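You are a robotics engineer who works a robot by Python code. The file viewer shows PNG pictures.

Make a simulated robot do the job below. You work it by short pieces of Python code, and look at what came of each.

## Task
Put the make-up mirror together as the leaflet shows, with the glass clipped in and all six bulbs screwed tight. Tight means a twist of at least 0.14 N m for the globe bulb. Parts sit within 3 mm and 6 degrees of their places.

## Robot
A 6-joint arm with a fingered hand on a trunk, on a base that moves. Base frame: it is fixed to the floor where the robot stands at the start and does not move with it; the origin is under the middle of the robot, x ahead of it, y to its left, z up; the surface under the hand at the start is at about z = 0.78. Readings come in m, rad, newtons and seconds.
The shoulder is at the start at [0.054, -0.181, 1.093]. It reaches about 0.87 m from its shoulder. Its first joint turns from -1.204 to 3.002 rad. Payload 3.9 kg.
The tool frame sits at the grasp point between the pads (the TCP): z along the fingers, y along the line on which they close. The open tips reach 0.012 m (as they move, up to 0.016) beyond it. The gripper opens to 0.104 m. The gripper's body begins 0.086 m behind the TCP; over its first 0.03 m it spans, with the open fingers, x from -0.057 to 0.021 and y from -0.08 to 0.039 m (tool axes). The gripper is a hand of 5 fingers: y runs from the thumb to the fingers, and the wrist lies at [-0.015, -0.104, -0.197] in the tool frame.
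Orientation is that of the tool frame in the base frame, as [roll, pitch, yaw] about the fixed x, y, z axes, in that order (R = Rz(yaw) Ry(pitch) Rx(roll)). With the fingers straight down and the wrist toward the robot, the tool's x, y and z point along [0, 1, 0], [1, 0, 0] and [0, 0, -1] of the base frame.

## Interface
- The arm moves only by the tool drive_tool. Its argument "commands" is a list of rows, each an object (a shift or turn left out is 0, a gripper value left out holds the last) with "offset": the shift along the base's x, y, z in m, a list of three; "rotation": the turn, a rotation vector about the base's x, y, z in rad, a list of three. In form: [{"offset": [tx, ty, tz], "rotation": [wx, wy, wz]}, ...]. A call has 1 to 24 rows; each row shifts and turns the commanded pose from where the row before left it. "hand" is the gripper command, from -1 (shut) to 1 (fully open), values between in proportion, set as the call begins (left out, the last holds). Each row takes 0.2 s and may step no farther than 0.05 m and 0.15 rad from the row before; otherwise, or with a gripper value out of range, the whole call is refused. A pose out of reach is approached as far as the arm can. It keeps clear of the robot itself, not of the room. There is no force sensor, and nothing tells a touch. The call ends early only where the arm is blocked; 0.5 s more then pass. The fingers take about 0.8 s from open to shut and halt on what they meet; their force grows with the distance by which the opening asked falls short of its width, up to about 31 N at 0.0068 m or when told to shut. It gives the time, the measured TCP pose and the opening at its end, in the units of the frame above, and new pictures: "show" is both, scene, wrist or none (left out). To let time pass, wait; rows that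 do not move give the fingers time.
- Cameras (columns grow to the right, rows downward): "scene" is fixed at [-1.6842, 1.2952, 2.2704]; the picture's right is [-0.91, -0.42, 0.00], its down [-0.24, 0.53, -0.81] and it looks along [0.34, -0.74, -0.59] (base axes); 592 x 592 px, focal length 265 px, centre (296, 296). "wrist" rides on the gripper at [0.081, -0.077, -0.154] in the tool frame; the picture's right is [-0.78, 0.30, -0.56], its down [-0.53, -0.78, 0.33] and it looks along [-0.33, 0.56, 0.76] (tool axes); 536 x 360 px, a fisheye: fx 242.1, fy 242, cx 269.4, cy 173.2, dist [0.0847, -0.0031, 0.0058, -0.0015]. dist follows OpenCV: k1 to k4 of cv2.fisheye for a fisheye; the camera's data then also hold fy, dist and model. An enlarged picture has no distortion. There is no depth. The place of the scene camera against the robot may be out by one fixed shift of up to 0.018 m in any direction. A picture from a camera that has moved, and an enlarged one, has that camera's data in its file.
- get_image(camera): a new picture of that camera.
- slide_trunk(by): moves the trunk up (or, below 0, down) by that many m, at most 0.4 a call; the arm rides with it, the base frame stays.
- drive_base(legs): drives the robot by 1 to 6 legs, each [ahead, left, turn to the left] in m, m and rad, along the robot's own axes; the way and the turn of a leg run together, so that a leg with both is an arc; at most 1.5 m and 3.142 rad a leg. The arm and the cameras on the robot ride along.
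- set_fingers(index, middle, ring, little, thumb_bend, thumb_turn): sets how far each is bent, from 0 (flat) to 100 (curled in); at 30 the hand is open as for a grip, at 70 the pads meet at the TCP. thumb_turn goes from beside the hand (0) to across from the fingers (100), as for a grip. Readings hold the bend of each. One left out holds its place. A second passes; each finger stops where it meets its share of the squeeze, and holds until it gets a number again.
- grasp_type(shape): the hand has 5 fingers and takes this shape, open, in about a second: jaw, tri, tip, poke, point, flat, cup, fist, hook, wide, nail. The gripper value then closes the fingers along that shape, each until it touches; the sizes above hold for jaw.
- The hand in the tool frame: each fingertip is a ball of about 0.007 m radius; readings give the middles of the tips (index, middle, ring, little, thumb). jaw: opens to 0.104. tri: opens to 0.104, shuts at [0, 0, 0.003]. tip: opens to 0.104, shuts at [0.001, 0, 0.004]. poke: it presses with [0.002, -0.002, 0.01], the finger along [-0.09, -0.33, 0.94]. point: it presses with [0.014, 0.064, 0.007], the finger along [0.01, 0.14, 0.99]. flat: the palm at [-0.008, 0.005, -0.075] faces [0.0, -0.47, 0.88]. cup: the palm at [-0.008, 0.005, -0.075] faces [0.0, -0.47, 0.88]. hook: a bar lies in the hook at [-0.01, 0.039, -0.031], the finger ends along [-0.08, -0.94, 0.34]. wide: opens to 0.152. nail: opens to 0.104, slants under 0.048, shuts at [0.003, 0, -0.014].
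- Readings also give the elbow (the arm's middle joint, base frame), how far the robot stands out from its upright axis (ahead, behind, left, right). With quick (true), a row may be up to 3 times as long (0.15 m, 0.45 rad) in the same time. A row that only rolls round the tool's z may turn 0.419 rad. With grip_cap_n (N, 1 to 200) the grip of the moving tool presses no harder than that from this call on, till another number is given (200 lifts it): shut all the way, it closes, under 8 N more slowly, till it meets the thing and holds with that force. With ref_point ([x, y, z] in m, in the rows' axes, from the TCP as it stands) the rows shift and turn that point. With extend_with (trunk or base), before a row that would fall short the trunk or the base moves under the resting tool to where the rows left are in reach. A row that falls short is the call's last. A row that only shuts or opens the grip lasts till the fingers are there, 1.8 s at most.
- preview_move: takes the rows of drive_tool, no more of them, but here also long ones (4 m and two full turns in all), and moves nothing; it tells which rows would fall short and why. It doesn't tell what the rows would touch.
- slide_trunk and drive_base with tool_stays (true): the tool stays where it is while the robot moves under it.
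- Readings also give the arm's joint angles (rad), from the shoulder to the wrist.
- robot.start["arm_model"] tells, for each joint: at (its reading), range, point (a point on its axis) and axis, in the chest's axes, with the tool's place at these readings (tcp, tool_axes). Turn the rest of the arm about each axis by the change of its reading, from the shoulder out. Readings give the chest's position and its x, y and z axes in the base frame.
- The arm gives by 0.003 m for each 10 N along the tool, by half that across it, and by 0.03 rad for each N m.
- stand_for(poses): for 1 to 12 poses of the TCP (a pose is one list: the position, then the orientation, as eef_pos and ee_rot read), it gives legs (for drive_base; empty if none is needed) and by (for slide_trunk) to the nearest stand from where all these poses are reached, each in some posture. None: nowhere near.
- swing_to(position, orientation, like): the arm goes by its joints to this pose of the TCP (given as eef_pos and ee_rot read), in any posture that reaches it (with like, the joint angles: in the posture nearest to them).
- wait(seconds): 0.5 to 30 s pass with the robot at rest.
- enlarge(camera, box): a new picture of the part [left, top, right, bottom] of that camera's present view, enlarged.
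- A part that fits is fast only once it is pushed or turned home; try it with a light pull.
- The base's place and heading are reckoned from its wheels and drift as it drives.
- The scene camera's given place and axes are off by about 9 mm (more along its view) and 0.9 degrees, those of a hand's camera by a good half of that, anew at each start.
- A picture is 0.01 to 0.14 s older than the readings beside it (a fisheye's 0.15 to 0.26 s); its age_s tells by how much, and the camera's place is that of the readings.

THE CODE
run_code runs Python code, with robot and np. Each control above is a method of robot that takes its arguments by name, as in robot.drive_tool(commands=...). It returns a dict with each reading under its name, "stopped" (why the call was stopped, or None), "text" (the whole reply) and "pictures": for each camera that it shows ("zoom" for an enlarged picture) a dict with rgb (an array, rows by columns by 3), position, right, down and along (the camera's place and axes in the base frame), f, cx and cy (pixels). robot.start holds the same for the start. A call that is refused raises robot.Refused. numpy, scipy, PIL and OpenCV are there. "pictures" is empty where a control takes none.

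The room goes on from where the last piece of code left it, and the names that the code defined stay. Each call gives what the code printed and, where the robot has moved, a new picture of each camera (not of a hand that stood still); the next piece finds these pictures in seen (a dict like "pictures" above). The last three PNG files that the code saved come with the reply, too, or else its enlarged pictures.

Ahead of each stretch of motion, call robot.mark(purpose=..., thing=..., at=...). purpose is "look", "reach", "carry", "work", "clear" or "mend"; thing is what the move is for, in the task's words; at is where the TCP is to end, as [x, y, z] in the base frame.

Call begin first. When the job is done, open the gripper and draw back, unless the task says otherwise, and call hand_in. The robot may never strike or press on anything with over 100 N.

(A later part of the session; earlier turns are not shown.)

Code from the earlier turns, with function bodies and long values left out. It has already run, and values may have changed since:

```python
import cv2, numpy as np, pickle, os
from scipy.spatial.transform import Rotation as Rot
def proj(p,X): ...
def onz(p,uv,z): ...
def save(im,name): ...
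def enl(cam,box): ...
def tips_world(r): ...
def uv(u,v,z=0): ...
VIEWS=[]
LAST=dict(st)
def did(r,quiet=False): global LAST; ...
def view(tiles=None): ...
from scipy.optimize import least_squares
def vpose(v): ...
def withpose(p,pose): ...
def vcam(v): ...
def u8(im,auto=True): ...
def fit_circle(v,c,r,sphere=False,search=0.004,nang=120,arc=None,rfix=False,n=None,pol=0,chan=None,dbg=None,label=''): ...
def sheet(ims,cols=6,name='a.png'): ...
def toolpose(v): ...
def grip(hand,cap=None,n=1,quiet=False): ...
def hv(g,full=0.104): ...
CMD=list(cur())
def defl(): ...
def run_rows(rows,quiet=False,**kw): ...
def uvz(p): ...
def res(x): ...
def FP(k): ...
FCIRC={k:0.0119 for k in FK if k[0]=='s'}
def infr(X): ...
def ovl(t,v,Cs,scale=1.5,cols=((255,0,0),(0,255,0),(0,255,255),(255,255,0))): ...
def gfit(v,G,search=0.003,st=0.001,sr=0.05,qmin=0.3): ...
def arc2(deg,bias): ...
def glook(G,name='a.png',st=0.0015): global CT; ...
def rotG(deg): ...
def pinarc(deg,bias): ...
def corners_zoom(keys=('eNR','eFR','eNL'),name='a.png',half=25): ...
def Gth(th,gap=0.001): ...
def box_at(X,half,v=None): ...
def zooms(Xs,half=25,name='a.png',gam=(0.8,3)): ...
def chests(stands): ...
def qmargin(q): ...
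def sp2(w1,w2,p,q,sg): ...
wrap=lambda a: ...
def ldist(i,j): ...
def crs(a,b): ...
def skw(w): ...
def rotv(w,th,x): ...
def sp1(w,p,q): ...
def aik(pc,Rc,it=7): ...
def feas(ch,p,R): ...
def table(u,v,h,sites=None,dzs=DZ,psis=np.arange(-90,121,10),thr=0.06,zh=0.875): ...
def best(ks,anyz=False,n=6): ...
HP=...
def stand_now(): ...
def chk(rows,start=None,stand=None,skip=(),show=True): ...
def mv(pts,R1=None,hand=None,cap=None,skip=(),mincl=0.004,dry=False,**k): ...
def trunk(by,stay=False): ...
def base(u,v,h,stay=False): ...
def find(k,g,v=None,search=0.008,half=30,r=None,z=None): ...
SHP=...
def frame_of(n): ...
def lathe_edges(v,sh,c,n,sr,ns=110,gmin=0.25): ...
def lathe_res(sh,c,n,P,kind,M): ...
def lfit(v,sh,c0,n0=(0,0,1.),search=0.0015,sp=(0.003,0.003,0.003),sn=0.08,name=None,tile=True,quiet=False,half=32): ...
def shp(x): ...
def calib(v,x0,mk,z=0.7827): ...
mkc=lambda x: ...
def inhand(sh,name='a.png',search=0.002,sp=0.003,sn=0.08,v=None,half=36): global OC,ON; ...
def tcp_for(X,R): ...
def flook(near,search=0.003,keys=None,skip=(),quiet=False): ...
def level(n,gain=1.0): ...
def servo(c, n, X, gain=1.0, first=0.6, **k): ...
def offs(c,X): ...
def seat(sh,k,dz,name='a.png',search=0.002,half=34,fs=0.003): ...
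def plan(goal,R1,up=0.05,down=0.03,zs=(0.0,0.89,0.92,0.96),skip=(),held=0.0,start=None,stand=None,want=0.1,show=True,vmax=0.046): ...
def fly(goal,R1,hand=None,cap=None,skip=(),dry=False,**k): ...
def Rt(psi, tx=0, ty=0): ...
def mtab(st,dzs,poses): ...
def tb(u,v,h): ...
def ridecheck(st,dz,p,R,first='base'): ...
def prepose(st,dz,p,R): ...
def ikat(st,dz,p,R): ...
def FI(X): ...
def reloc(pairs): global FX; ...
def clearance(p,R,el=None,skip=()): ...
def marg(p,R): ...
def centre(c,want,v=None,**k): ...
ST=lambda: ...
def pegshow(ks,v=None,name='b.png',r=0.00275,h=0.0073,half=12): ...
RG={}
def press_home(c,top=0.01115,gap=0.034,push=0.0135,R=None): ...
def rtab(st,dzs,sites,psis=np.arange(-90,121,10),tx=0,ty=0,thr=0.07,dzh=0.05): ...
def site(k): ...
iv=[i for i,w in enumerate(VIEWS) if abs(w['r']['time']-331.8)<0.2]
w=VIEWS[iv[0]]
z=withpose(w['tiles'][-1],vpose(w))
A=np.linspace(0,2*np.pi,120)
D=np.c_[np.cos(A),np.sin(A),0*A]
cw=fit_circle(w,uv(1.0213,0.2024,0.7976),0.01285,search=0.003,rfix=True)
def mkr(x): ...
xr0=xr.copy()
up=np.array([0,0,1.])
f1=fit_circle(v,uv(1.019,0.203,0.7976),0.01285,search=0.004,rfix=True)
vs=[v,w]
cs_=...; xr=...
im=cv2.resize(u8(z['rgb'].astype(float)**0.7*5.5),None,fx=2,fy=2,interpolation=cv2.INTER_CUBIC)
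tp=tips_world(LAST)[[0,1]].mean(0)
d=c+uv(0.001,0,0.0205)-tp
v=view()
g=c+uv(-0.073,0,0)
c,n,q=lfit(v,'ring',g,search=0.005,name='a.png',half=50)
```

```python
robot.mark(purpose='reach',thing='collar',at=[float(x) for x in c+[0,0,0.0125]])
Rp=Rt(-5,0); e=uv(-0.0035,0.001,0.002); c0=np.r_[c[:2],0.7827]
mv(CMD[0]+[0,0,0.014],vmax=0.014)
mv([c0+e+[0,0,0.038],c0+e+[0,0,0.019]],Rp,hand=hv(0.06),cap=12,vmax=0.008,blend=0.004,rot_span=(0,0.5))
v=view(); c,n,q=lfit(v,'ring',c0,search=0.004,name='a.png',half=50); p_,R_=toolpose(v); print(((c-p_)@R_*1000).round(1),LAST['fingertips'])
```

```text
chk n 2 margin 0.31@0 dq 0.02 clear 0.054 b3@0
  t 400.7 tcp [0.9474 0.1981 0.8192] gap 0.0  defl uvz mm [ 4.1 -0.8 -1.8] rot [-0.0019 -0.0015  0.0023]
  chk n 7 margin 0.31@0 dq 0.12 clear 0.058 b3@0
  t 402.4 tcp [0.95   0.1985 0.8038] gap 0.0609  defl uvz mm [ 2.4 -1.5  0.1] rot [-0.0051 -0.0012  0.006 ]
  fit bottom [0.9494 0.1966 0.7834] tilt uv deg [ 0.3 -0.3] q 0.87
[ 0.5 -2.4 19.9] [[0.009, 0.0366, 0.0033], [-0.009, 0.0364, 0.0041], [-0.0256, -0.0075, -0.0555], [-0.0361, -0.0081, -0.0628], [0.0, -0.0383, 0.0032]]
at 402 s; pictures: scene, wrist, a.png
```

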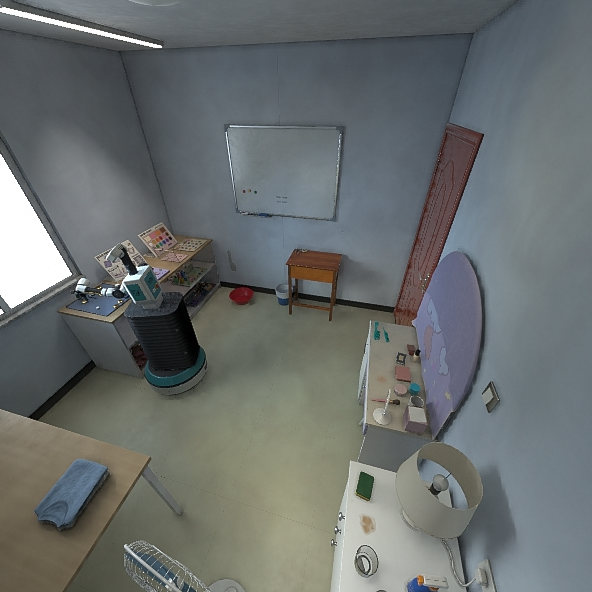

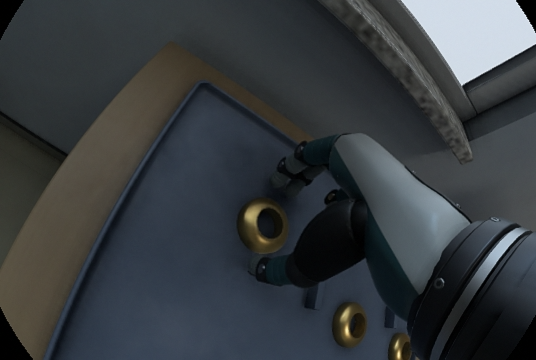

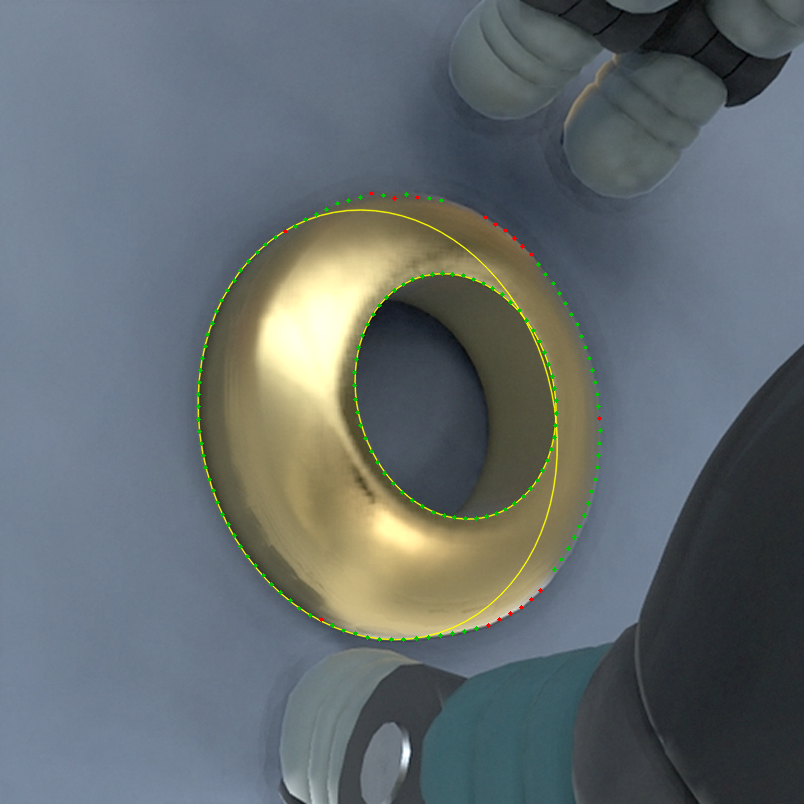

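```python
centre(c,[0,0.0008,0.0115])
grip(hv(0.0405),10,n=2); OC=np.array([0,0.0,.0130]); ON=np.array([0,0,-1.]); c,n,q=inhand('ring',search=0.003,half=50,name='b.png')
robot.mark(purpose='carry',thing='collar',at=[float(x) for x in site('sRf')])
mv([CMD[0]+[0,0,0.03],CMD[0]+uv(-0.01,-0.015,0.045)],vmax=0.015); c,n,q=inhand('ring',half=50); print(LAST['fingertips'],LAST['bend'])
```

```text
chk n 2 margin 0.36@2 dq 0.01 clear 0.079 sill@0
  t 403.1 tcp [0.9475 0.1988 0.7956] gap 0.0605  defl uvz mm [ 3.1 -1.9  0.3] rot [-0.0042 -0.0022  0.006 ]
t 404.0 stop None pos [0.8935, 0.3731, 0.7959] rot [-3.141, 0.004, 1.678] gap 0.0445 q [0.972, -0.04, 0.0, 0.984, -0.295, -1.237, 0.431] base [0.1494, 0.2435, 0.508] elbow [0.5019, 0.2454, 0.9326]
  tips [[0.0094, 0.0281, 0.0044], [-0.0091, 0.0301, 0.0041], [-0.0256, -0.0075, -0.0555], [-0.0361, -0.0081, -0.0628], [-0.0005, -0.0311, 0.0026]] [54.0, 53.0, 95.0, 96.0, 53.0, 100.0]
  fit bottom [0.9479 0.1984 0.7837] tilt uv deg [ 0.1 -0.3] q 0.81
  in tool [-0.2 -1.3 12.6] [-0.008  0.002 -1.   ] gap 0.0445
  chk n 5 margin 0.36@1 dq 0.05 clear 0.077 sill@3
  t 405.5 tcp [0.9368 0.1846 0.8378] gap 0.0434  defl uvz mm [ 2.4 -1.1 -2.5] rot [-0.0041 -0.0013  0.006 ]
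  fit bottom [0.9375 0.1838 0.8265] tilt uv deg [-0.5 -0.3] q 0.74
  in tool [-0.3 -1.4 12.8] [-0.01  -0.008 -1.   ] gap 0.0434
[[0.009, 0.0268, 0.0037], [-0.0098, 0.0281, 0.0026], [-0.0255, -0.0066, -0.0597], [-0.0355, -0.0075, -0.066], [0.0005, -0.0301, 0.0037]] [55.0, 54.0, 98.0, 99.0, 53.0, 100.0]
at 406 s; pictures: scene, wrist, b.png, a.png
```

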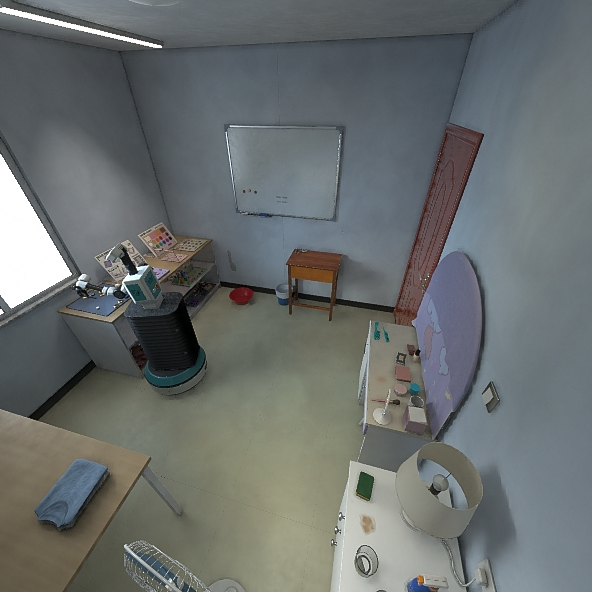

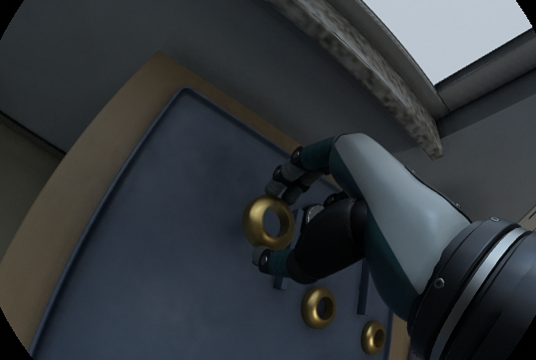

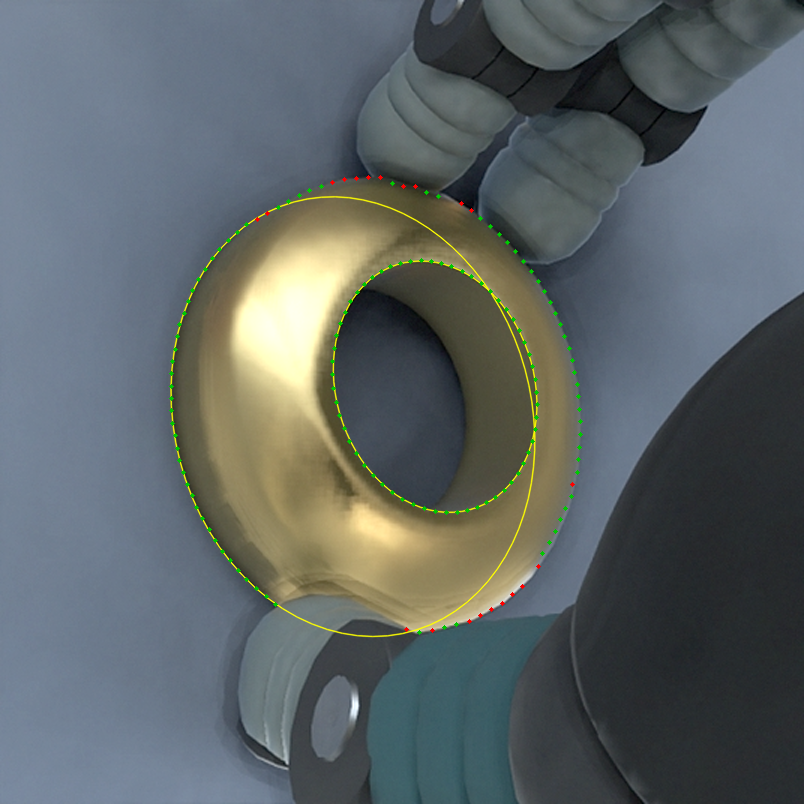

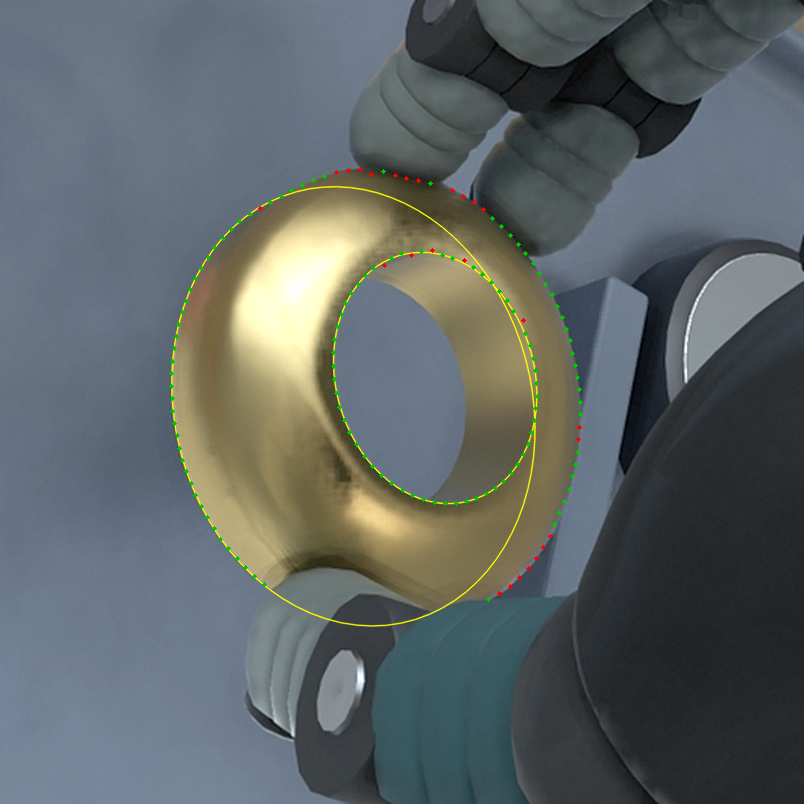

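```python
v=VIEWS[-1]
for k,px in [('rC',(320,308)),('rD',(375,337))]:
    X=onz(vcam(v),px,0.7966); RG[k]=lfit(v,'ring',[X[0],X[1],0.7827],search=0.003,sn=0.01)[0]
print([marg(FP('sRf')+[0,0,d],Rt(-50)) for d in(-0.005,0.05)])
R=Rt(-50); E0=uv(-0.0025,0.001,0.002); G=tcp_for(FP('sRf')+[0,0,.036],R)+E0
mv([uv(0.885,0.0,0.89),uv(0.83,-0.22,0.89),G+[0,0,0.01],G],R,vmax=0.042,blend=0.05,rot_span=(0,0.6))
for k in('pnl','pnr','pfl','pfr'): FCIRC.pop(k,None)
v=flook(FP('sRf'),search=.004); c,n,q=inhand('ring',v=v,half=55); f=fit_circle(v,FP('sRf'),0.0119,search=0.002,rfix=True); print(f and (uvz(f['c']-FP('sRf')),f['q']))
```

```text
fit bottom [0.8875 0.0691 0.778 ] tilt uv deg [-3.9  2.3] q 0.19
  fit bottom [ 0.8637 -0.0229  0.7928] tilt uv deg [5.2 2.8] q 0.15
[0.32, 0.26]
  chk n 17 margin 0.15@14 dq 0.16 clear 0.037 b3@4
  t 410.1 tcp [ 0.8074 -0.436   0.8728] gap 0.0409  defl uvz mm [ 1.9 -1.3  0.3] rot [-0.0064  0.0051  0.0054]
frame ['sRf', 'sRm', 'oNRoFR', 'oFRoFL'] rms 0.23 shift uvz mm [-20.9 -27.8   0.4] rot deg [-0.06 -0.27 -1.69]
  fit bottom [ 0.8073 -0.433   0.8613] tilt uv deg [ 1.9 -1.2] q 0.19
  in tool [ 2.2 -4.2 10.3] [ 0.003  0.04  -0.999] gap 0.0409
(array([-0., -0.,  0.]), np.float64(0.95))
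at 410 s; pictures: scene, wrist, a.png
```

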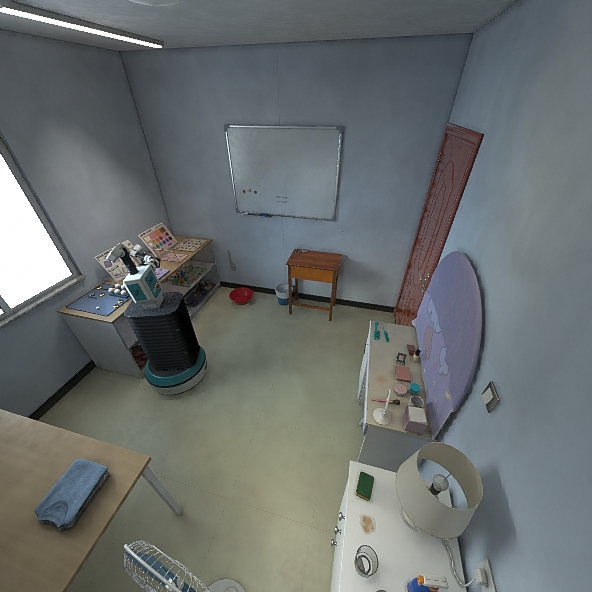

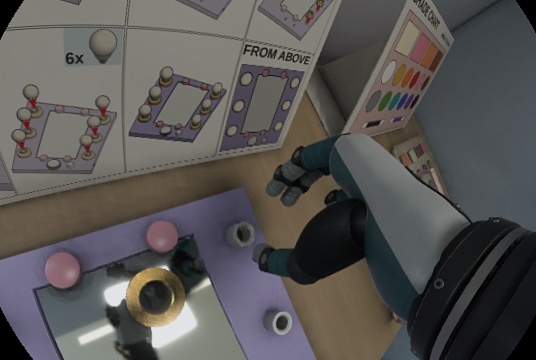

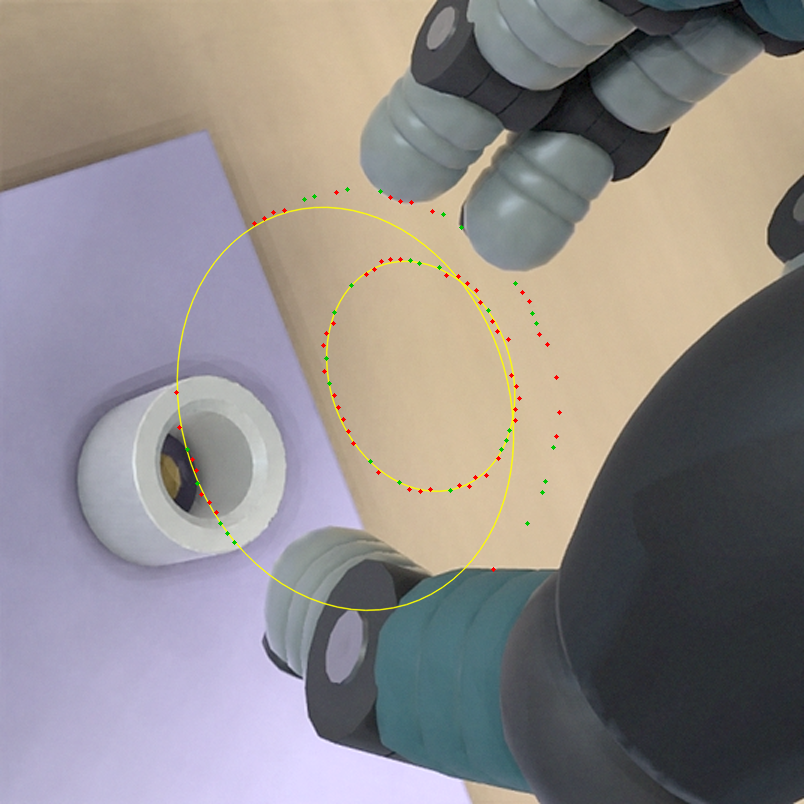

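```python
z=enl('wrist',[105,250,205,350]); z2=enl('wrist',[20,200,260,360]); sheet([u8(z['rgb'].astype(float)**0.8*3)],name='a.png'); save(z2['rgb'],'b.png')
cv=vcam(v); X=onz(cv,(156,297),0.816); print(uvz(X),uvz(FI(X)))
SHP['gnir']={'prof':[(0.01297,0),(0.0178,0.0012),(0.02205,0.0036),(0.02376,0.0069),(0.02376,0.01394)],'top':(0.01297,0.01394),'col':(0.5,0.5,-1),'thr':0,'full':True}
c,n,q=lfit(v,'gnir',[X[0],X[1],0.802],search=0.003,name='c.png',half=45,sn=0.03)
```

```text
[ 0.7887 -0.3383  0.816 ] [ 0.8103 -0.3082  0.8152]
  fit bottom [ 0.7881 -0.339   0.8032] tilt uv deg [1.6 2.3] q 0.59
at 410 s; pictures: a.png, b.png, c.png
```

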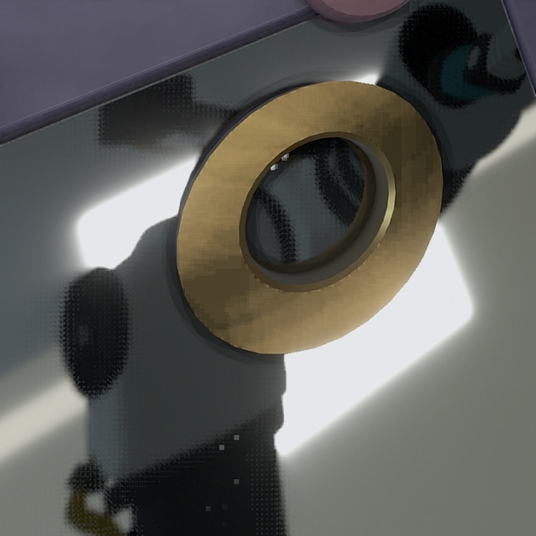

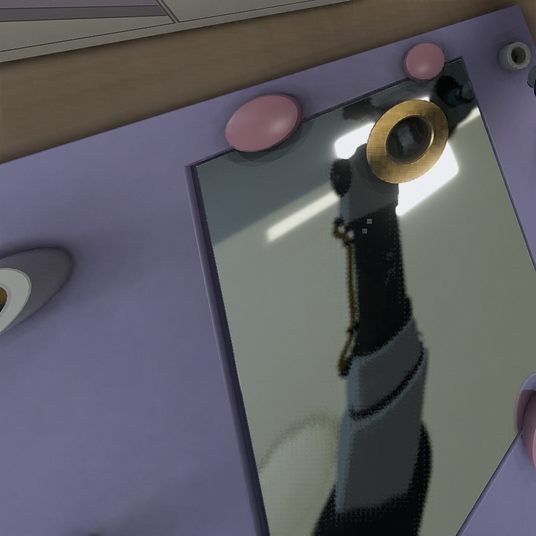

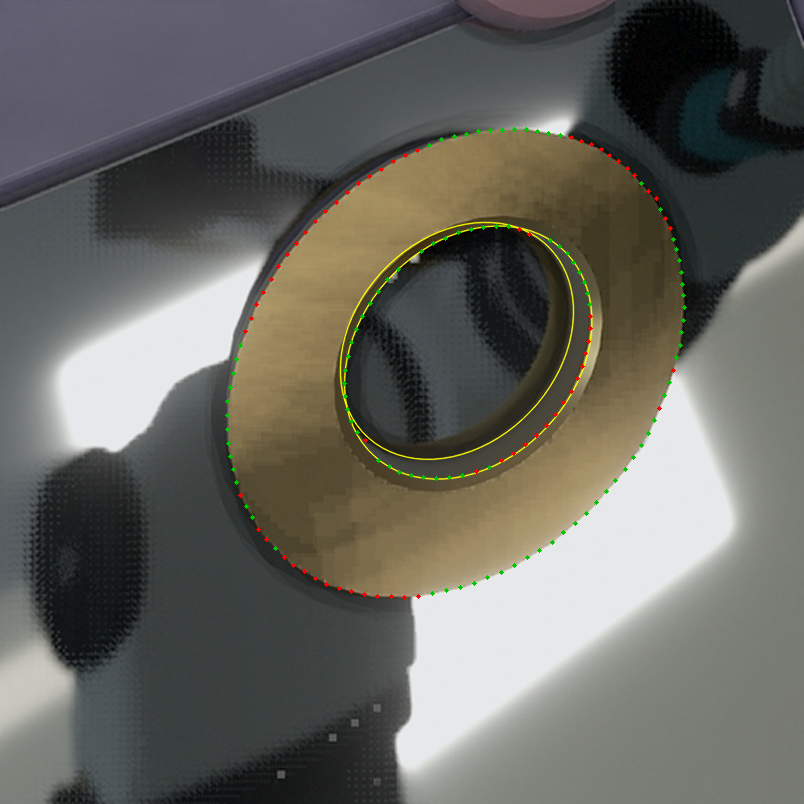

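```python
CG=c.copy()
w=[w for w in VIEWS if abs(w['r']['time']-404.0)<0.15][0]; z=withpose(w['tiles'][-1],vpose(w)); im=cv2.resize(u8(z['rgb'].astype(float)**0.7*5.5),None,fx=2,fy=2,interpolation=cv2.INTER_CUBIC)
p_,R_=toolpose(w); tw=p_+np.array(w['r']['fingertips'])@R_.T; P=vpose(w)[0]
for j in(0,1,4):
    d=tw[j]-P; L=np.linalg.norm(d); a,b=frame_of(d/L); A=np.linspace(0,2*np.pi,60)
    cv2.polylines(im,[np.round((proj(z,tw[j]+0.007*(np.cos(A)[:,None]*a+np.sin(A)[:,None]*b))*2-0.5)*16).astype(np.int32)],False,(255,0,0),1,cv2.LINE_AA,4)
save(im,'a.png')
w2=[w for w in VIEWS if abs(w['r']['time']-335.7)<0.5][0]; print(w2['r']['time'],len(w2['tiles']))
v=view(); z=withpose(enl('wrist',[245,160,315,230]),vpose(v)); z2=withpose(enl('wrist',[235,230,305,300]),vpose(v)); p_,R_=toolpose(v); tw=p_+np.array(LAST['fingertips'])@R_.T; P=vpose(v)[0]; ims=[]
for zz in(z,z2):
    im=u8(zz['rgb'].astype(float)**0.7*5.5)
    for j in(0,1,4):
        d=tw[j]-P; L=np.linalg.norm(d); a,b=frame_of(d/L)
        cv2.polylines(im,[np.round((proj(zz,tw[j]+0.007*(np.cos(A)[:,None]*a+np.sin(A)[:,None]*b))-0.5)*16).astype(np.int32)],False,(255,0,0),1,cv2.LINE_AA,4)
    ims.append(im)
sheet(ims,name='b.png')
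```

```text
335.6 1
at 410 s; pictures: a.png, b.png
```

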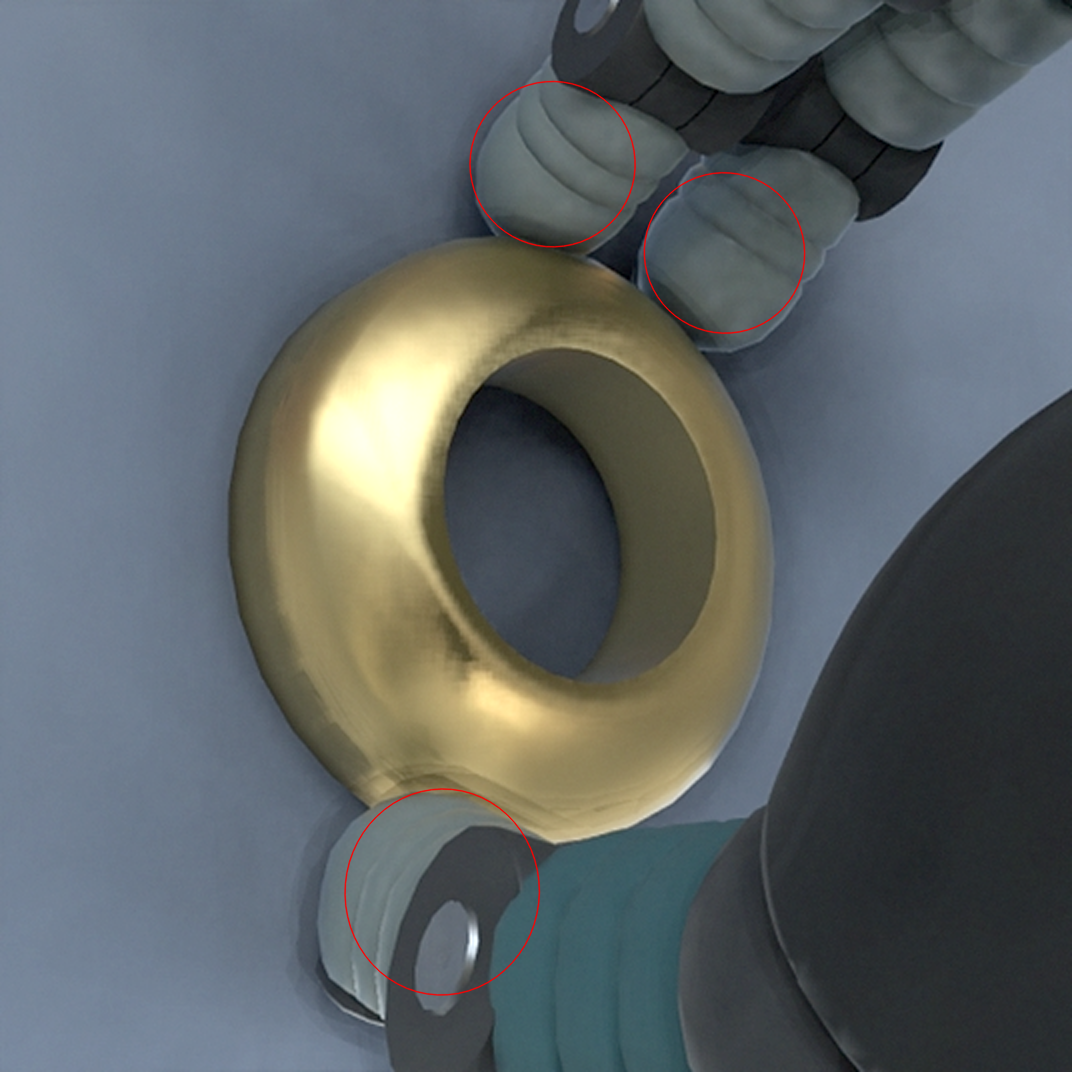

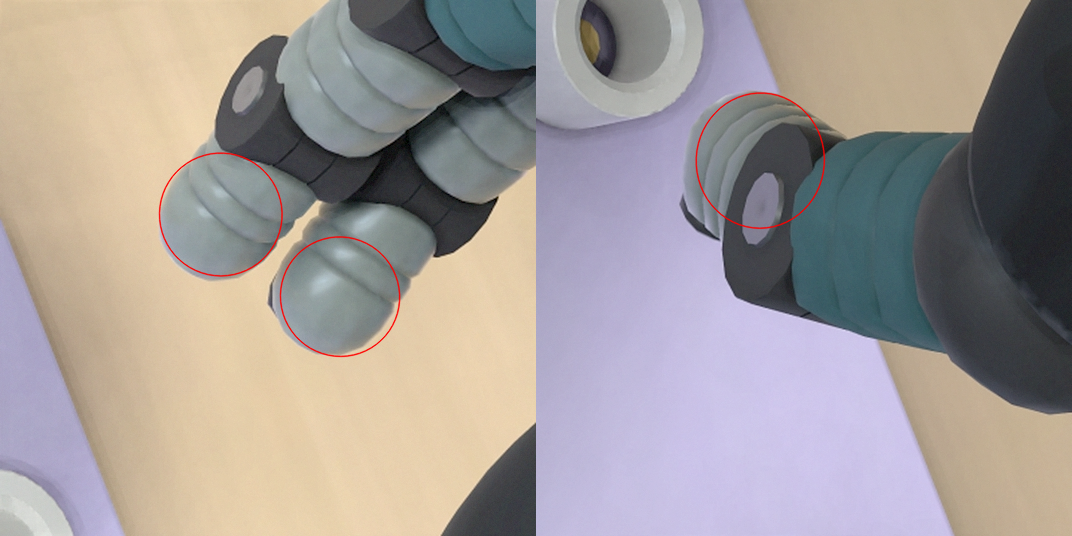

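```python
c=CG
for ty in(-45,-52): print(ty,[(ps,marg(c+[0,0,.012],Rt(ps,0,ty)),marg(c+[0,0,.06],Rt(ps,0,ty))) for ps in range(-60,81,20)])
for ty in(40,46): print(ty,[(ps,marg(c+[0,0,.012],Rt(ps,0,ty)),marg(c+[0,0,.06],Rt(ps,0,ty))) for ps in range(-110,21,20)])
for (u_,v_) in[(0.9,0.2),(0.86,0.22),(0.92,0.23)]:
    print(u_,v_,[(ps,marg(uv(u_,v_,0.812),Rt(ps,0,60)),round(float(clearance(uv(u_,v_,0.812),Rt(ps,0,60))[0]),3)) for ps in range(-45,46,15)])
```

```text
-45 [(-60, 0.04, 0.14), (-40, 0.41, 0.43), (-20, 0.55, 0.46), (0, 0.07, -1), (20, -1, -1), (40, -1, -1), (60, -1, -1), (80, -0.05, -1)]
-52 [(-60, -1, -0.01), (-40, 0.35, 0.41), (-20, 0.58, 0.55), (0, 0.32, -1), (20, -1, -1), (40, -1, -1), (60, -1, -1), (80, -0.25, -1)]
40 [(-110, 0.34, -1), (-90, -1, -1), (-70, -1, -1), (-50, -1, -1), (-30, -1, -1), (-10, -1, 0.15), (10, -1, -1)]
46 [(-110, 0.21, -1), (-90, -1, -1), (-70, -1, -1), (-50, -1, -1), (-30, -0.15, -1), (-10, -1, -1), (10, -1, -1)]
0.9 0.2 [(-45, 0.14, 0.035), (-30, 0.36, -0.004), (-15, 0.56, -0.019), (0, 0.65, -0.021), (15, 0.46, 0.01), (30, -1, 0.051), (45, -1, 0.045)]
0.86 0.22 [(-45, -0.06, 0.052), (-30, 0.17, 0.014), (-15, 0.46, -0.017), (0, 0.69, -0.021), (15, 0.63, -0.017), (30, 0.41, 0.017), (45, -1, 0.06)]
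0.92 0.23 [(-45, 0.11, 0.062), (-30, 0.3, 0.023), (-15, 0.54, -0.012), (0, 0.58, -0.015), (15, 0.37, 0.019), (30, -1, 0.066), (45, -1, 0.026)]
at 410 s; pictures: none, as the robot has not moved
```

```python
for ps,ty in[(-50,-50),(-53,-48),(-53,-52),(-2,-50),(-2,-55),(-5,-52)]:
    R=Rt(ps,0,ty); print(ps,ty,ikat(ST(),stand_now()[3],c+[0,0,.012],R)); print('      ',ikat(ST(),stand_now()[3],c+[0,0,.045],R),'cam',uvz(FI(c+[0,0,.012]+R@HP[12,:3])).round(3))
for (u_,v_,ps) in[(0.92,0.23,-38),(0.94,0.23,-35),(0.9,0.23,20),(0.88,0.23,28)]:
    R=Rt(ps,0,60); print(u_,v_,ps,ikat(ST(),stand_now()[3],uv(u_,v_,0.812),R))
print(uvz(FP('pfr')-c),uvz(FP('pfl')-c))
```

```text
-50 -50 ok 1 m 0.20 q [ 0.84  0.64  0.    0.68 -0.56 -1.48  0.49] elbow [ 0.537 -0.073  0.946] clear (np.float64(0.029888852310967856), 'leaflet')
       ok 1 m 0.25 q [ 0.84  0.67  0.    0.77 -0.54 -1.55  0.42] elbow [ 0.536 -0.08   0.951] clear (np.float64(0.043692516852141816), 'leaflet') cam [ 0.886 -0.138  0.851]
-53 -48 ok 1 m 0.17 q [ 0.88  0.64  0.    0.63 -0.55 -1.48  0.53] elbow [ 0.544 -0.071  0.955] clear (np.float64(0.02533188045950978), 'leaflet')
       ok 1 m 0.22 q [ 0.88  0.67  0.    0.72 -0.54 -1.56  0.46] elbow [ 0.543 -0.078  0.959] clear (np.float64(0.03913554500340491), 'leaflet') cam [ 0.893 -0.143  0.857]
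-53 -52 ok 1 m 0.10 q [ 0.94  0.62  0.    0.51 -0.65 -1.46  0.53] elbow [ 0.554 -0.061  0.964] clear (np.float64(0.018540089106271064), 'leaflet')
       ok 1 m 0.17 q [ 0.93  0.64  0.    0.63 -0.62 -1.53  0.46] elbow [ 0.552 -0.069  0.965] clear (np.float64(0.032343753649540175), 'leaflet') cam [ 0.895 -0.142  0.845]
-2 -50 ok 1 m 0.33 q [-0.09  1.12  0.    1.55  0.05 -1.07  0.45] elbow [ 0.381 -0.23   0.983] clear (np.float64(0.07168676451701725), 'leaflet')
       ok 0 m 0.05 q [-0.31  1.4   0.    1.64  0.2  -1.07  0.7 ] elbow [ 0.395 -0.255  1.066] clear (np.float64(0.0854326974781239), 'b5') cam [ 0.734 -0.138  0.852]
-2 -55 ok 1 m 0.42 q [-0.03  1.03  0.    1.52 -0.09 -1.1   0.38] elbow [ 0.381 -0.216  0.958] clear (np.float64(0.07063584527112904), 'leaflet')
       ok 1 m 0.26 q [-0.12  1.19  0.    1.61  0.03 -1.15  0.46] elbow [ 0.384 -0.238  1.002] clear (np.float64(0.0784754305786064), 'b5') cam [ 0.734 -0.136  0.837]
-5 -52 ok 1 m 0.42 q [ 0.01  1.03  0.    1.51 -0.04 -1.14  0.37] elbow [ 0.388 -0.212  0.955] clear (np.float64(0.06997975741521012), 'leaflet')
       ok 1 m 0.29 q [-0.06  1.16  0.    1.59  0.07 -1.19  0.44] elbow [ 0.39  -0.233  0.994] clear (np.float64(0.07996163429851169), 'b5') cam [ 0.743 -0.134  0.846]
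0.92 0.23 -38 ok 1 m 0.19 q [ 0.51 -0.05  0.    1.47 -0.23 -0.7   1.44] elbow [0.428 0.115 0.833] clear (np.float64(0.023899410761131334), 'b3')
0.94 0.23 -35 ok 1 m 0.28 q [ 0.57 -0.    0.    1.39 -0.12 -0.67  1.36] elbow [0.449 0.108 0.842] clear (np.float64(0.012743628418888597), 'b3')
0.9 0.23 20 ok 1 m 0.38 q [ 0.88  0.34  0.    0.99  1.29 -1.21  0.06] elbow [0.547 0.024 0.921] clear (np.float64(-0.011442562819552839), 'b1')
0.88 0.23 28 ok 1 m 0.33 q [ 0.93  0.34  0.    0.9   1.34 -1.33 -0.05] elbow [0.557 0.025 0.933] clear (np.float64(-0.005713640153862713), 'b1')
[ 0.0436 -0.0238  0.0084] [0.0461 0.0597 0.0084]
at 410 s; pictures: none, as the robot has not moved
```

```python
Rg=Rt(-1,0,-54); bc=np.array([0.0005,0,0.0036]); t_=c+[0,0,0.0105]-Rg@bc-Rg[:,1]*0.001
robot.mark(purpose='mend',thing='collar',at=[float(x) for x in t_])
r=did(robot.grasp_type(shape='tip'),quiet=True)
hov=t_+[0,0,0.026]+E0
mv([np.r_[hov[:2]*0.6+CMD[0][:2]*0.4,0.865],hov],Rg,hand=hv(0.057),cap=10,vmax=0.025,rot_span=(0.1,1))
v=flook(FP('sRf'),search=0.004); c,n,q=lfit(v,'gnir',c,search=0.004,name='a.png',sn=0.02,half=50); p_,R_=toolpose(v); print(uvz(c+[0,0,0.0105]-p_-R_@bc)*1000,LAST['fingertips'])
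```

```text
chk n 12 margin -1.00@5 dq 0.15 clear 0.076 b5@12
Traceback (most recent call last):
  File "code302", line 5, in <module>
    mv([np.r_[hov[:2]*0.6+CMD[0][:2]*0.4,0.865],hov],Rg,hand=hv(0.057),cap=10,vmax=0.025,rot_span=(0.1,1))
    ~~^^^^^^^^^^^^^^^^^^^^^^^^^^^^^^^^^^^^^^^^^^^^^^^^^^^^^^^^^^^^^^^^^^^^^^^^^^^^^^^^^^^^^^^^^^^^^^^^^^^^
  File "code209", line 25, in mv
    if not t.startswith('every') or cl<mincl or (len(rows)>24 and m<0): raise RuntimeError('not moved: '+t[:200]+' clear %.3f'%cl)
                                                                        ^^^^^^^^^^^^^^^^^^^^^^^^^^^^^^^^^^^^^^^^^^^^^^^^^^^^^^^^^^
RuntimeError: not moved: would fall short: row 6, 8 (row 6: the arm can't take that pose from this posture; short by 0.01 m and 0.122 rad; another posture of the arm reaches the last pose; with extend_with the robot looks for clear 0.076
at 411 s; pictures: scene, wrist
```

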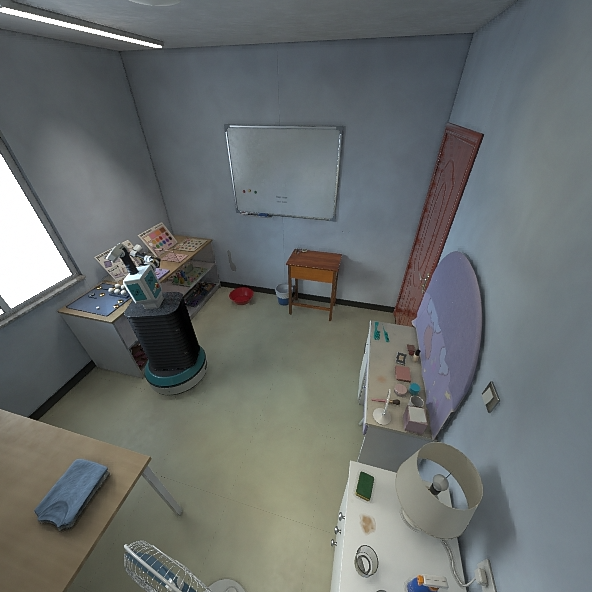

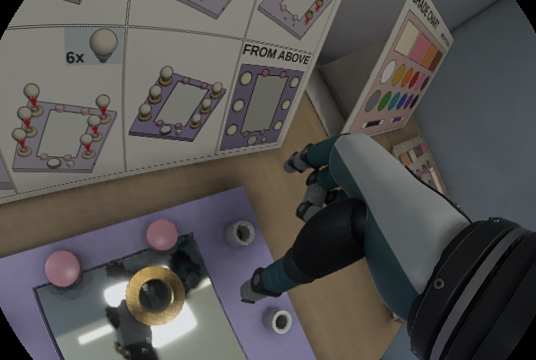

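```python
from scipy.spatial.transform import Slerp
def key_rows(keys,vmax=0.042,wmax=0.135,start=None,sm=0.6):
    p0,R0=start or CMD; P=np.array([p0]+[k[0] for k in keys]); Q=Rot.from_matrix([R0]+[k[1] for k in keys])
    T=np.r_[0,np.cumsum([max(np.linalg.norm(P[i+1]-P[i])/(keys[i][2] if len(keys[i])>2 else vmax),(Q[i+1]*Q[i].inv()).magnitude()/wmax,1e-3) for i in range(len(keys))])]
    sl=Slerp(T,Q); N=int(np.ceil(T[-1]+1.2)); 
    g=np.linspace(-2.2,2.2,21)*sm*0.5; wt=np.exp(-0.5*(g/(sm*0.55))**2); wt/=wt.sum(); Ps=[];Qs=[]
    for t in np.linspace(-0.66*sm/0.6,T[-1]+0.66*sm/0.6,N+1):
        tt=np.clip(t+g,0,T[-1]); Ps.append(np.array([np.interp(tt,T,P[:,j])@wt for j in range(3)])); Qs.append(sl(tt).mean(wt))
    Ps[0],Qs[0],Ps[-1],Qs[-1]=P[0],Q[0],P[-1],Q[-1]
    return [dict(offset=[float(x) for x in Ps[i+1]-Ps[i]],rotation=[float(x) for x in (Qs[i+1]*Qs[i].inv()).as_rotvec()]) for i in range(N)]
def mvk(keys,hand=None,cap=None,skip=(),mincl=0.004,dry=False,**k):
    rows=key_rows(keys,**k); m,cl,dq=chk(rows,skip=skip); t=robot.preview_move(commands=rows[:24])['text'].split('\n')[0]
    if not t.startswith('every') or cl<mincl or (len(rows)>24 and m<0): raise RuntimeError('not moved: '+t[:200]+' clear %.3f'%cl)
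    if dry: return rows
    kw={}
    if hand is not None: kw['hand']=float(hand)
    if cap is not None: kw['grip_cap_n']=cap
    r=run_rows(rows,quiet=True,**kw); print('  t',r['time'],'tcp',uvz(np.array(r['eef_pos'])).round(4),'gap',r['finger_gap'],end=''); defl()
    if r['stopped']: raise RuntimeError('stopped')
    return r
K=[(hov+uv(0.005,-0.03,0.02),Rt(-32,0,-40)),(hov,Rg)]
mvk(K,hand=hv(0.057),cap=10,vmax=0.025)
v=flook(FP('sRf'),search=0.004); c,n,q=lfit(v,'gnir',c,search=0.004,name='a.png',sn=0.02,half=50); p_,R_=toolpose(v); print(uvz(c+[0,0,0.0105]-p_-R_@bc)*1000,LAST['fingertips'])
```

```text
chk n 12 margin 0.18@12 dq 0.17 clear 0.076 b5@12
  t 414.7 tcp [ 0.7868 -0.3365  0.8436] gap 0.0557  defl uvz mm [ 2.1 -1.1 -0.6] rot [-0.0005  0.0002 -0.0002]
frame [] rms nan shift uvz mm [-20.9 -27.8  -0. ] rot deg [ 0.    0.   -1.69]
  fit bottom [ 0.7888 -0.3404  0.8037] tilt uv deg [ 0.1 -0. ] q 0.51
[  1.7744   0.9961 -26.9971] [[-0.0002, 0.0348, 0.0039], [-0.0088, -0.004, -0.0472], [-0.0245, -0.0073, -0.0554], [-0.0366, -0.0081, -0.061], [0.0002, -0.0362, 0.0029]]
at 415 s; pictures: scene, wrist, a.png
```

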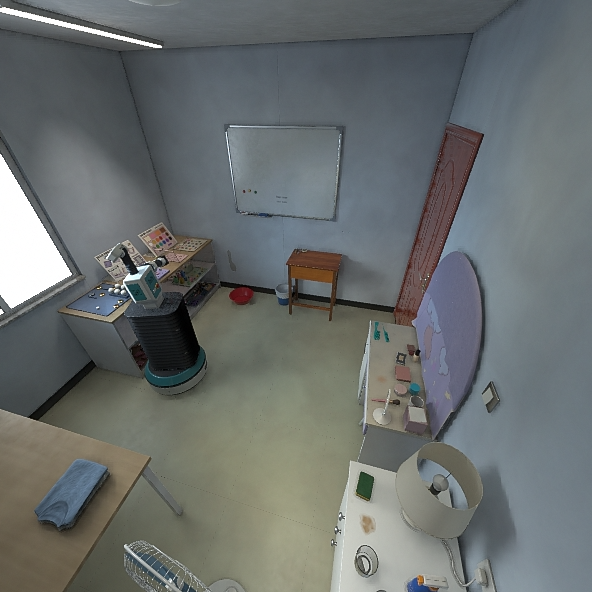

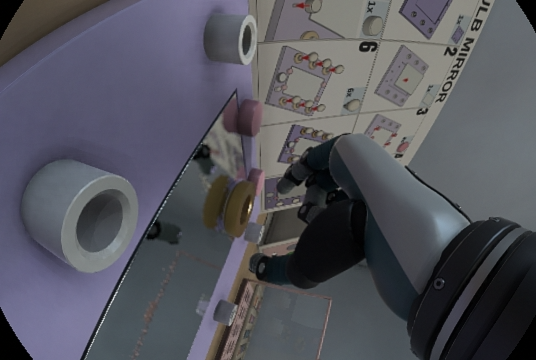

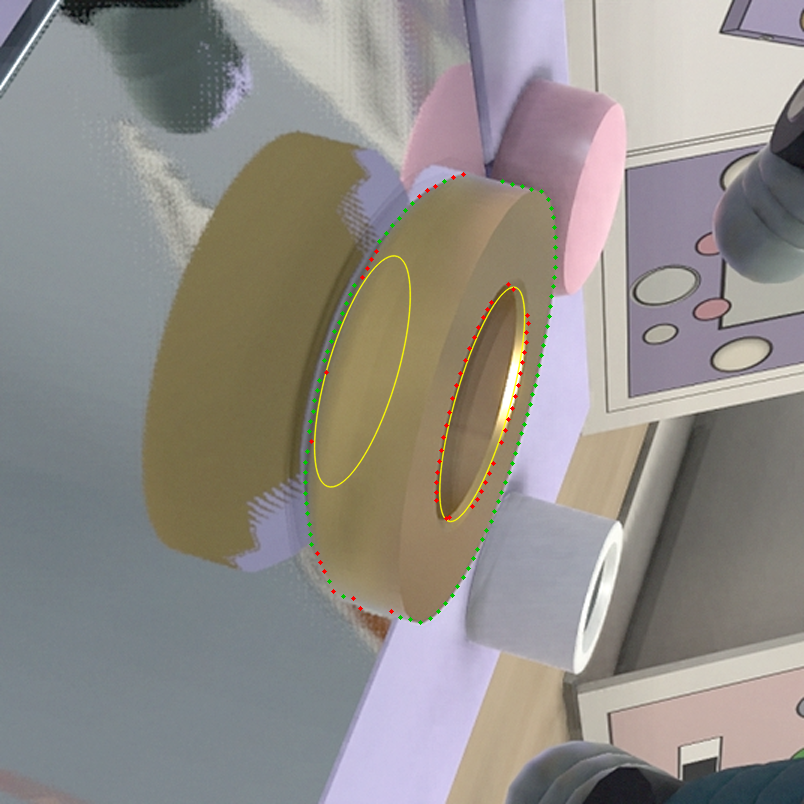

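```python
d=c+[0,0,0.0105]-p_-R_@bc-R_[:,1]*0.001+uv(0,0.0005,0)
mv([CMD[0]+d*[1,1,0.5],CMD[0]+d],vmax=0.008,blend=0.005)
v=view(); c,n,q=lfit(v,'gnir',c,search=0.003,name='a.png',sn=0.02,half=55); p_,R_=toolpose(v); print(uvz(c+[0,0,0.0105]-p_-R_@bc)*1000)
```

```text
chk n 5 margin 0.18@0 dq 0.06 clear 0.070 b5@5
  t 416.7 tcp [ 0.7877 -0.3369  0.8152] gap 0.0557  defl uvz mm [ 2.3 -3.  -2. ] rot [-0.0025 -0.0003  0.0016]
  fit bottom [ 0.7901 -0.338   0.8027] tilt uv deg [2.1 0.2] q 0.45
[ 1.4439  0.3816 -0.6965]
at 417 s; pictures: scene, wrist, a.png
```

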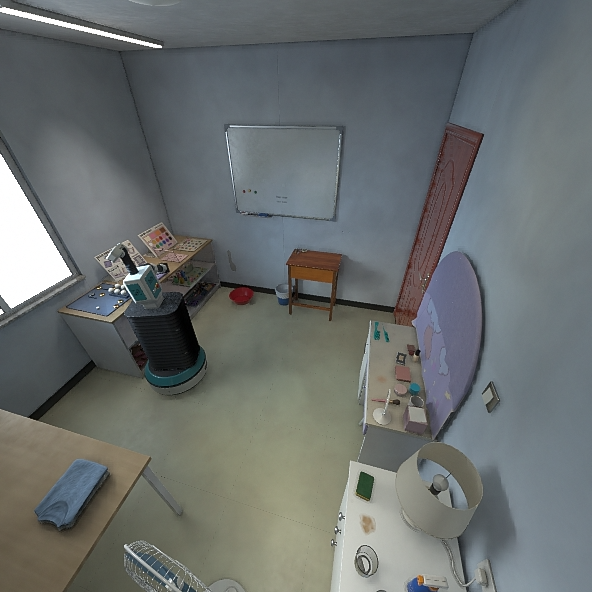

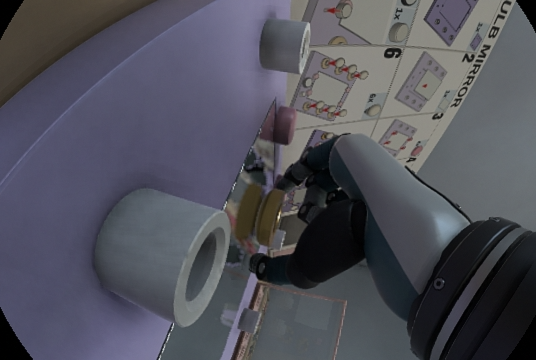

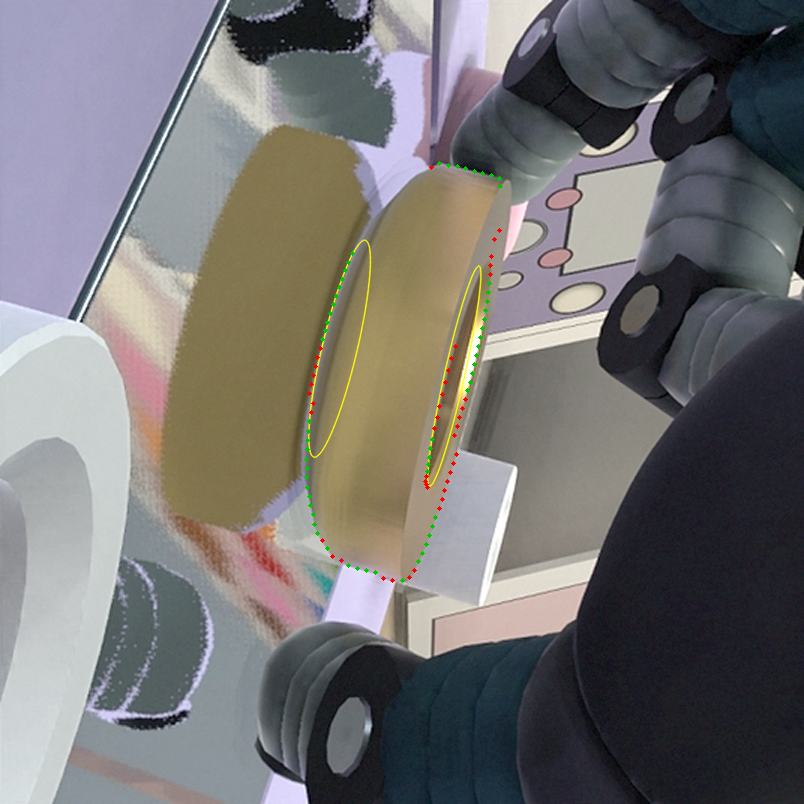

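```python
SHP['gnir']['top']=(0.0141,0.01394)
grip(hv(0.043),10,n=2); OC=(c-p_)@R_; ON=n@R_
mv(CMD[0]+[0,0,0.022],vmax=0.012); c,n,q=inhand('gnir',half=55,search=0.003,sn=0.05); print(LAST['fingertips'],LAST['bend'])
```

```text
t 418.2 stop None pos [0.8369, -0.1833, 0.8154] rot [3.138, 0.945, 1.74] gap 0.0428 q [-0.101, 1.093, 0.0, 1.576, -0.049, -1.108, 0.429] base [0.1494, 0.2435, 0.508] elbow [0.4157, -0.1504, 0.9743]
  tips [[-0.0004, 0.0285, 0.0045], [-0.0094, -0.0044, -0.0554], [-0.0255, -0.007, -0.0628], [-0.036, -0.0071, -0.0675], [0.0, -0.029, 0.0029]] [53.0, 98.0, 100.0, 100.0, 53.0, 100.0]
  chk n 3 margin 0.24@3 dq 0.06 clear 0.070 b5@0
  t 419.3 tcp [ 0.7892 -0.3348  0.8384] gap 0.0428  defl uvz mm [ 3.8 -1.  -0.8] rot [-0.0026 -0.0021  0.0011]
  fit bottom [ 0.7943 -0.3481  0.8231] tilt uv deg [ 0.  -0.9] q 0.54
  in tool [ 5.8  5.1 19.5] [-0.821  0.001 -0.572] gap 0.0428
[[0.0003, 0.029, 0.0044], [-0.009, -0.0035, -0.0523], [-0.0248, -0.0054, -0.0603], [-0.037, -0.0077, -0.0655], [0.0, -0.029, 0.0029]] [53.0, 97.0, 98.0, 99.0, 53.0, 100.0]
at 419 s; pictures: scene, wrist, a.png
```

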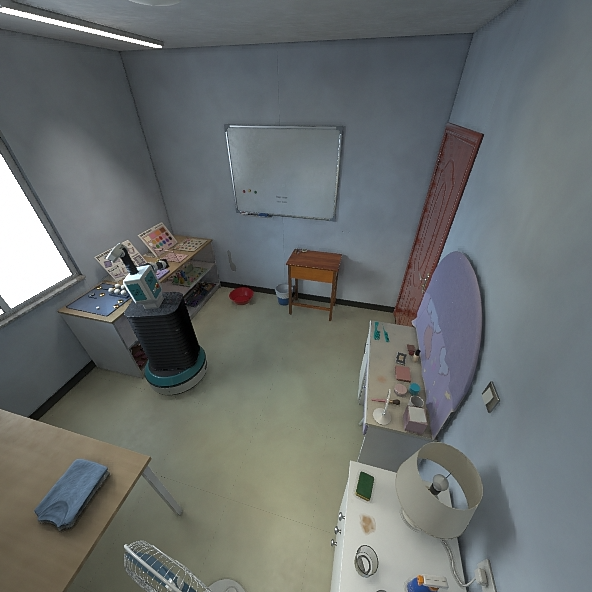

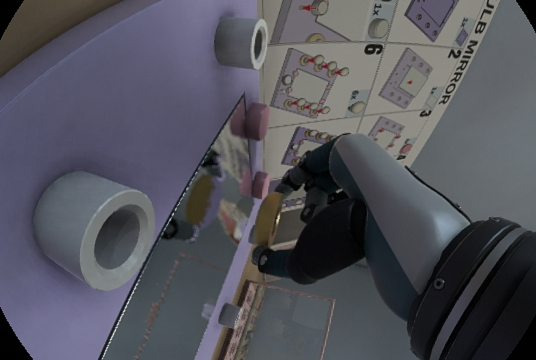

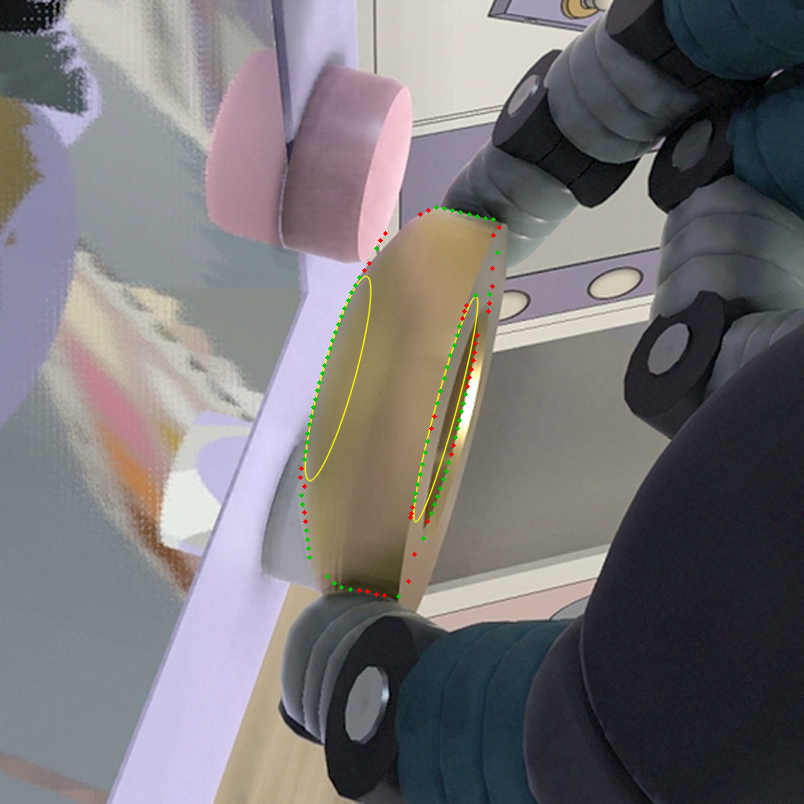

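```python
def overlay_sh(v,sh,c,n,name='a.png',half=45):
    sh=SHP[sh]; z=withpose(enl('wrist',box_at(c+n*0.007,half,v)),vpose(v)); im=cv2.resize(u8(z['rgb'].astype(float)**0.7*5.5),None,fx=1.7,fy=1.7,interpolation=cv2.INTER_CUBIC)
    A=np.linspace(0,2*np.pi,100); a,b=frame_of(n); D=np.cos(A)[:,None]*a+np.sin(A)[:,None]*b
    for r,zz in sh['prof'][-2:]+[sh['prof'][0],sh['top']]: cv2.polylines(im,[np.round((proj(z,c+n*zz+D*r)*1.7-0.5)*16).astype(np.int32)],False,(255,0,0),1,cv2.LINE_AA,4)
    save(im,name)
v=VIEWS[-1]; p_,R_=toolpose(v); n=R_@np.array([-0.815,0,-0.579]); c0=p_+R_@np.array([0.0003,-0.0003,0.0036])-n*0.0105
overlay_sh(v,'gnir',c0,n,'a.png')
c,n,q=lfit(v,'gnir',c0,n,search=0.001,name='b.png',half=45,sn=0.05); print(((c+n*0.0105-p_)@R_*1000).round(1))
```

```text
fit bottom [ 0.7888 -0.339   0.8259] tilt uv deg [0.5 0.5] q 0.58
[ 0.3 -0.4  4.4]
at 419 s; pictures: a.png, b.png
```

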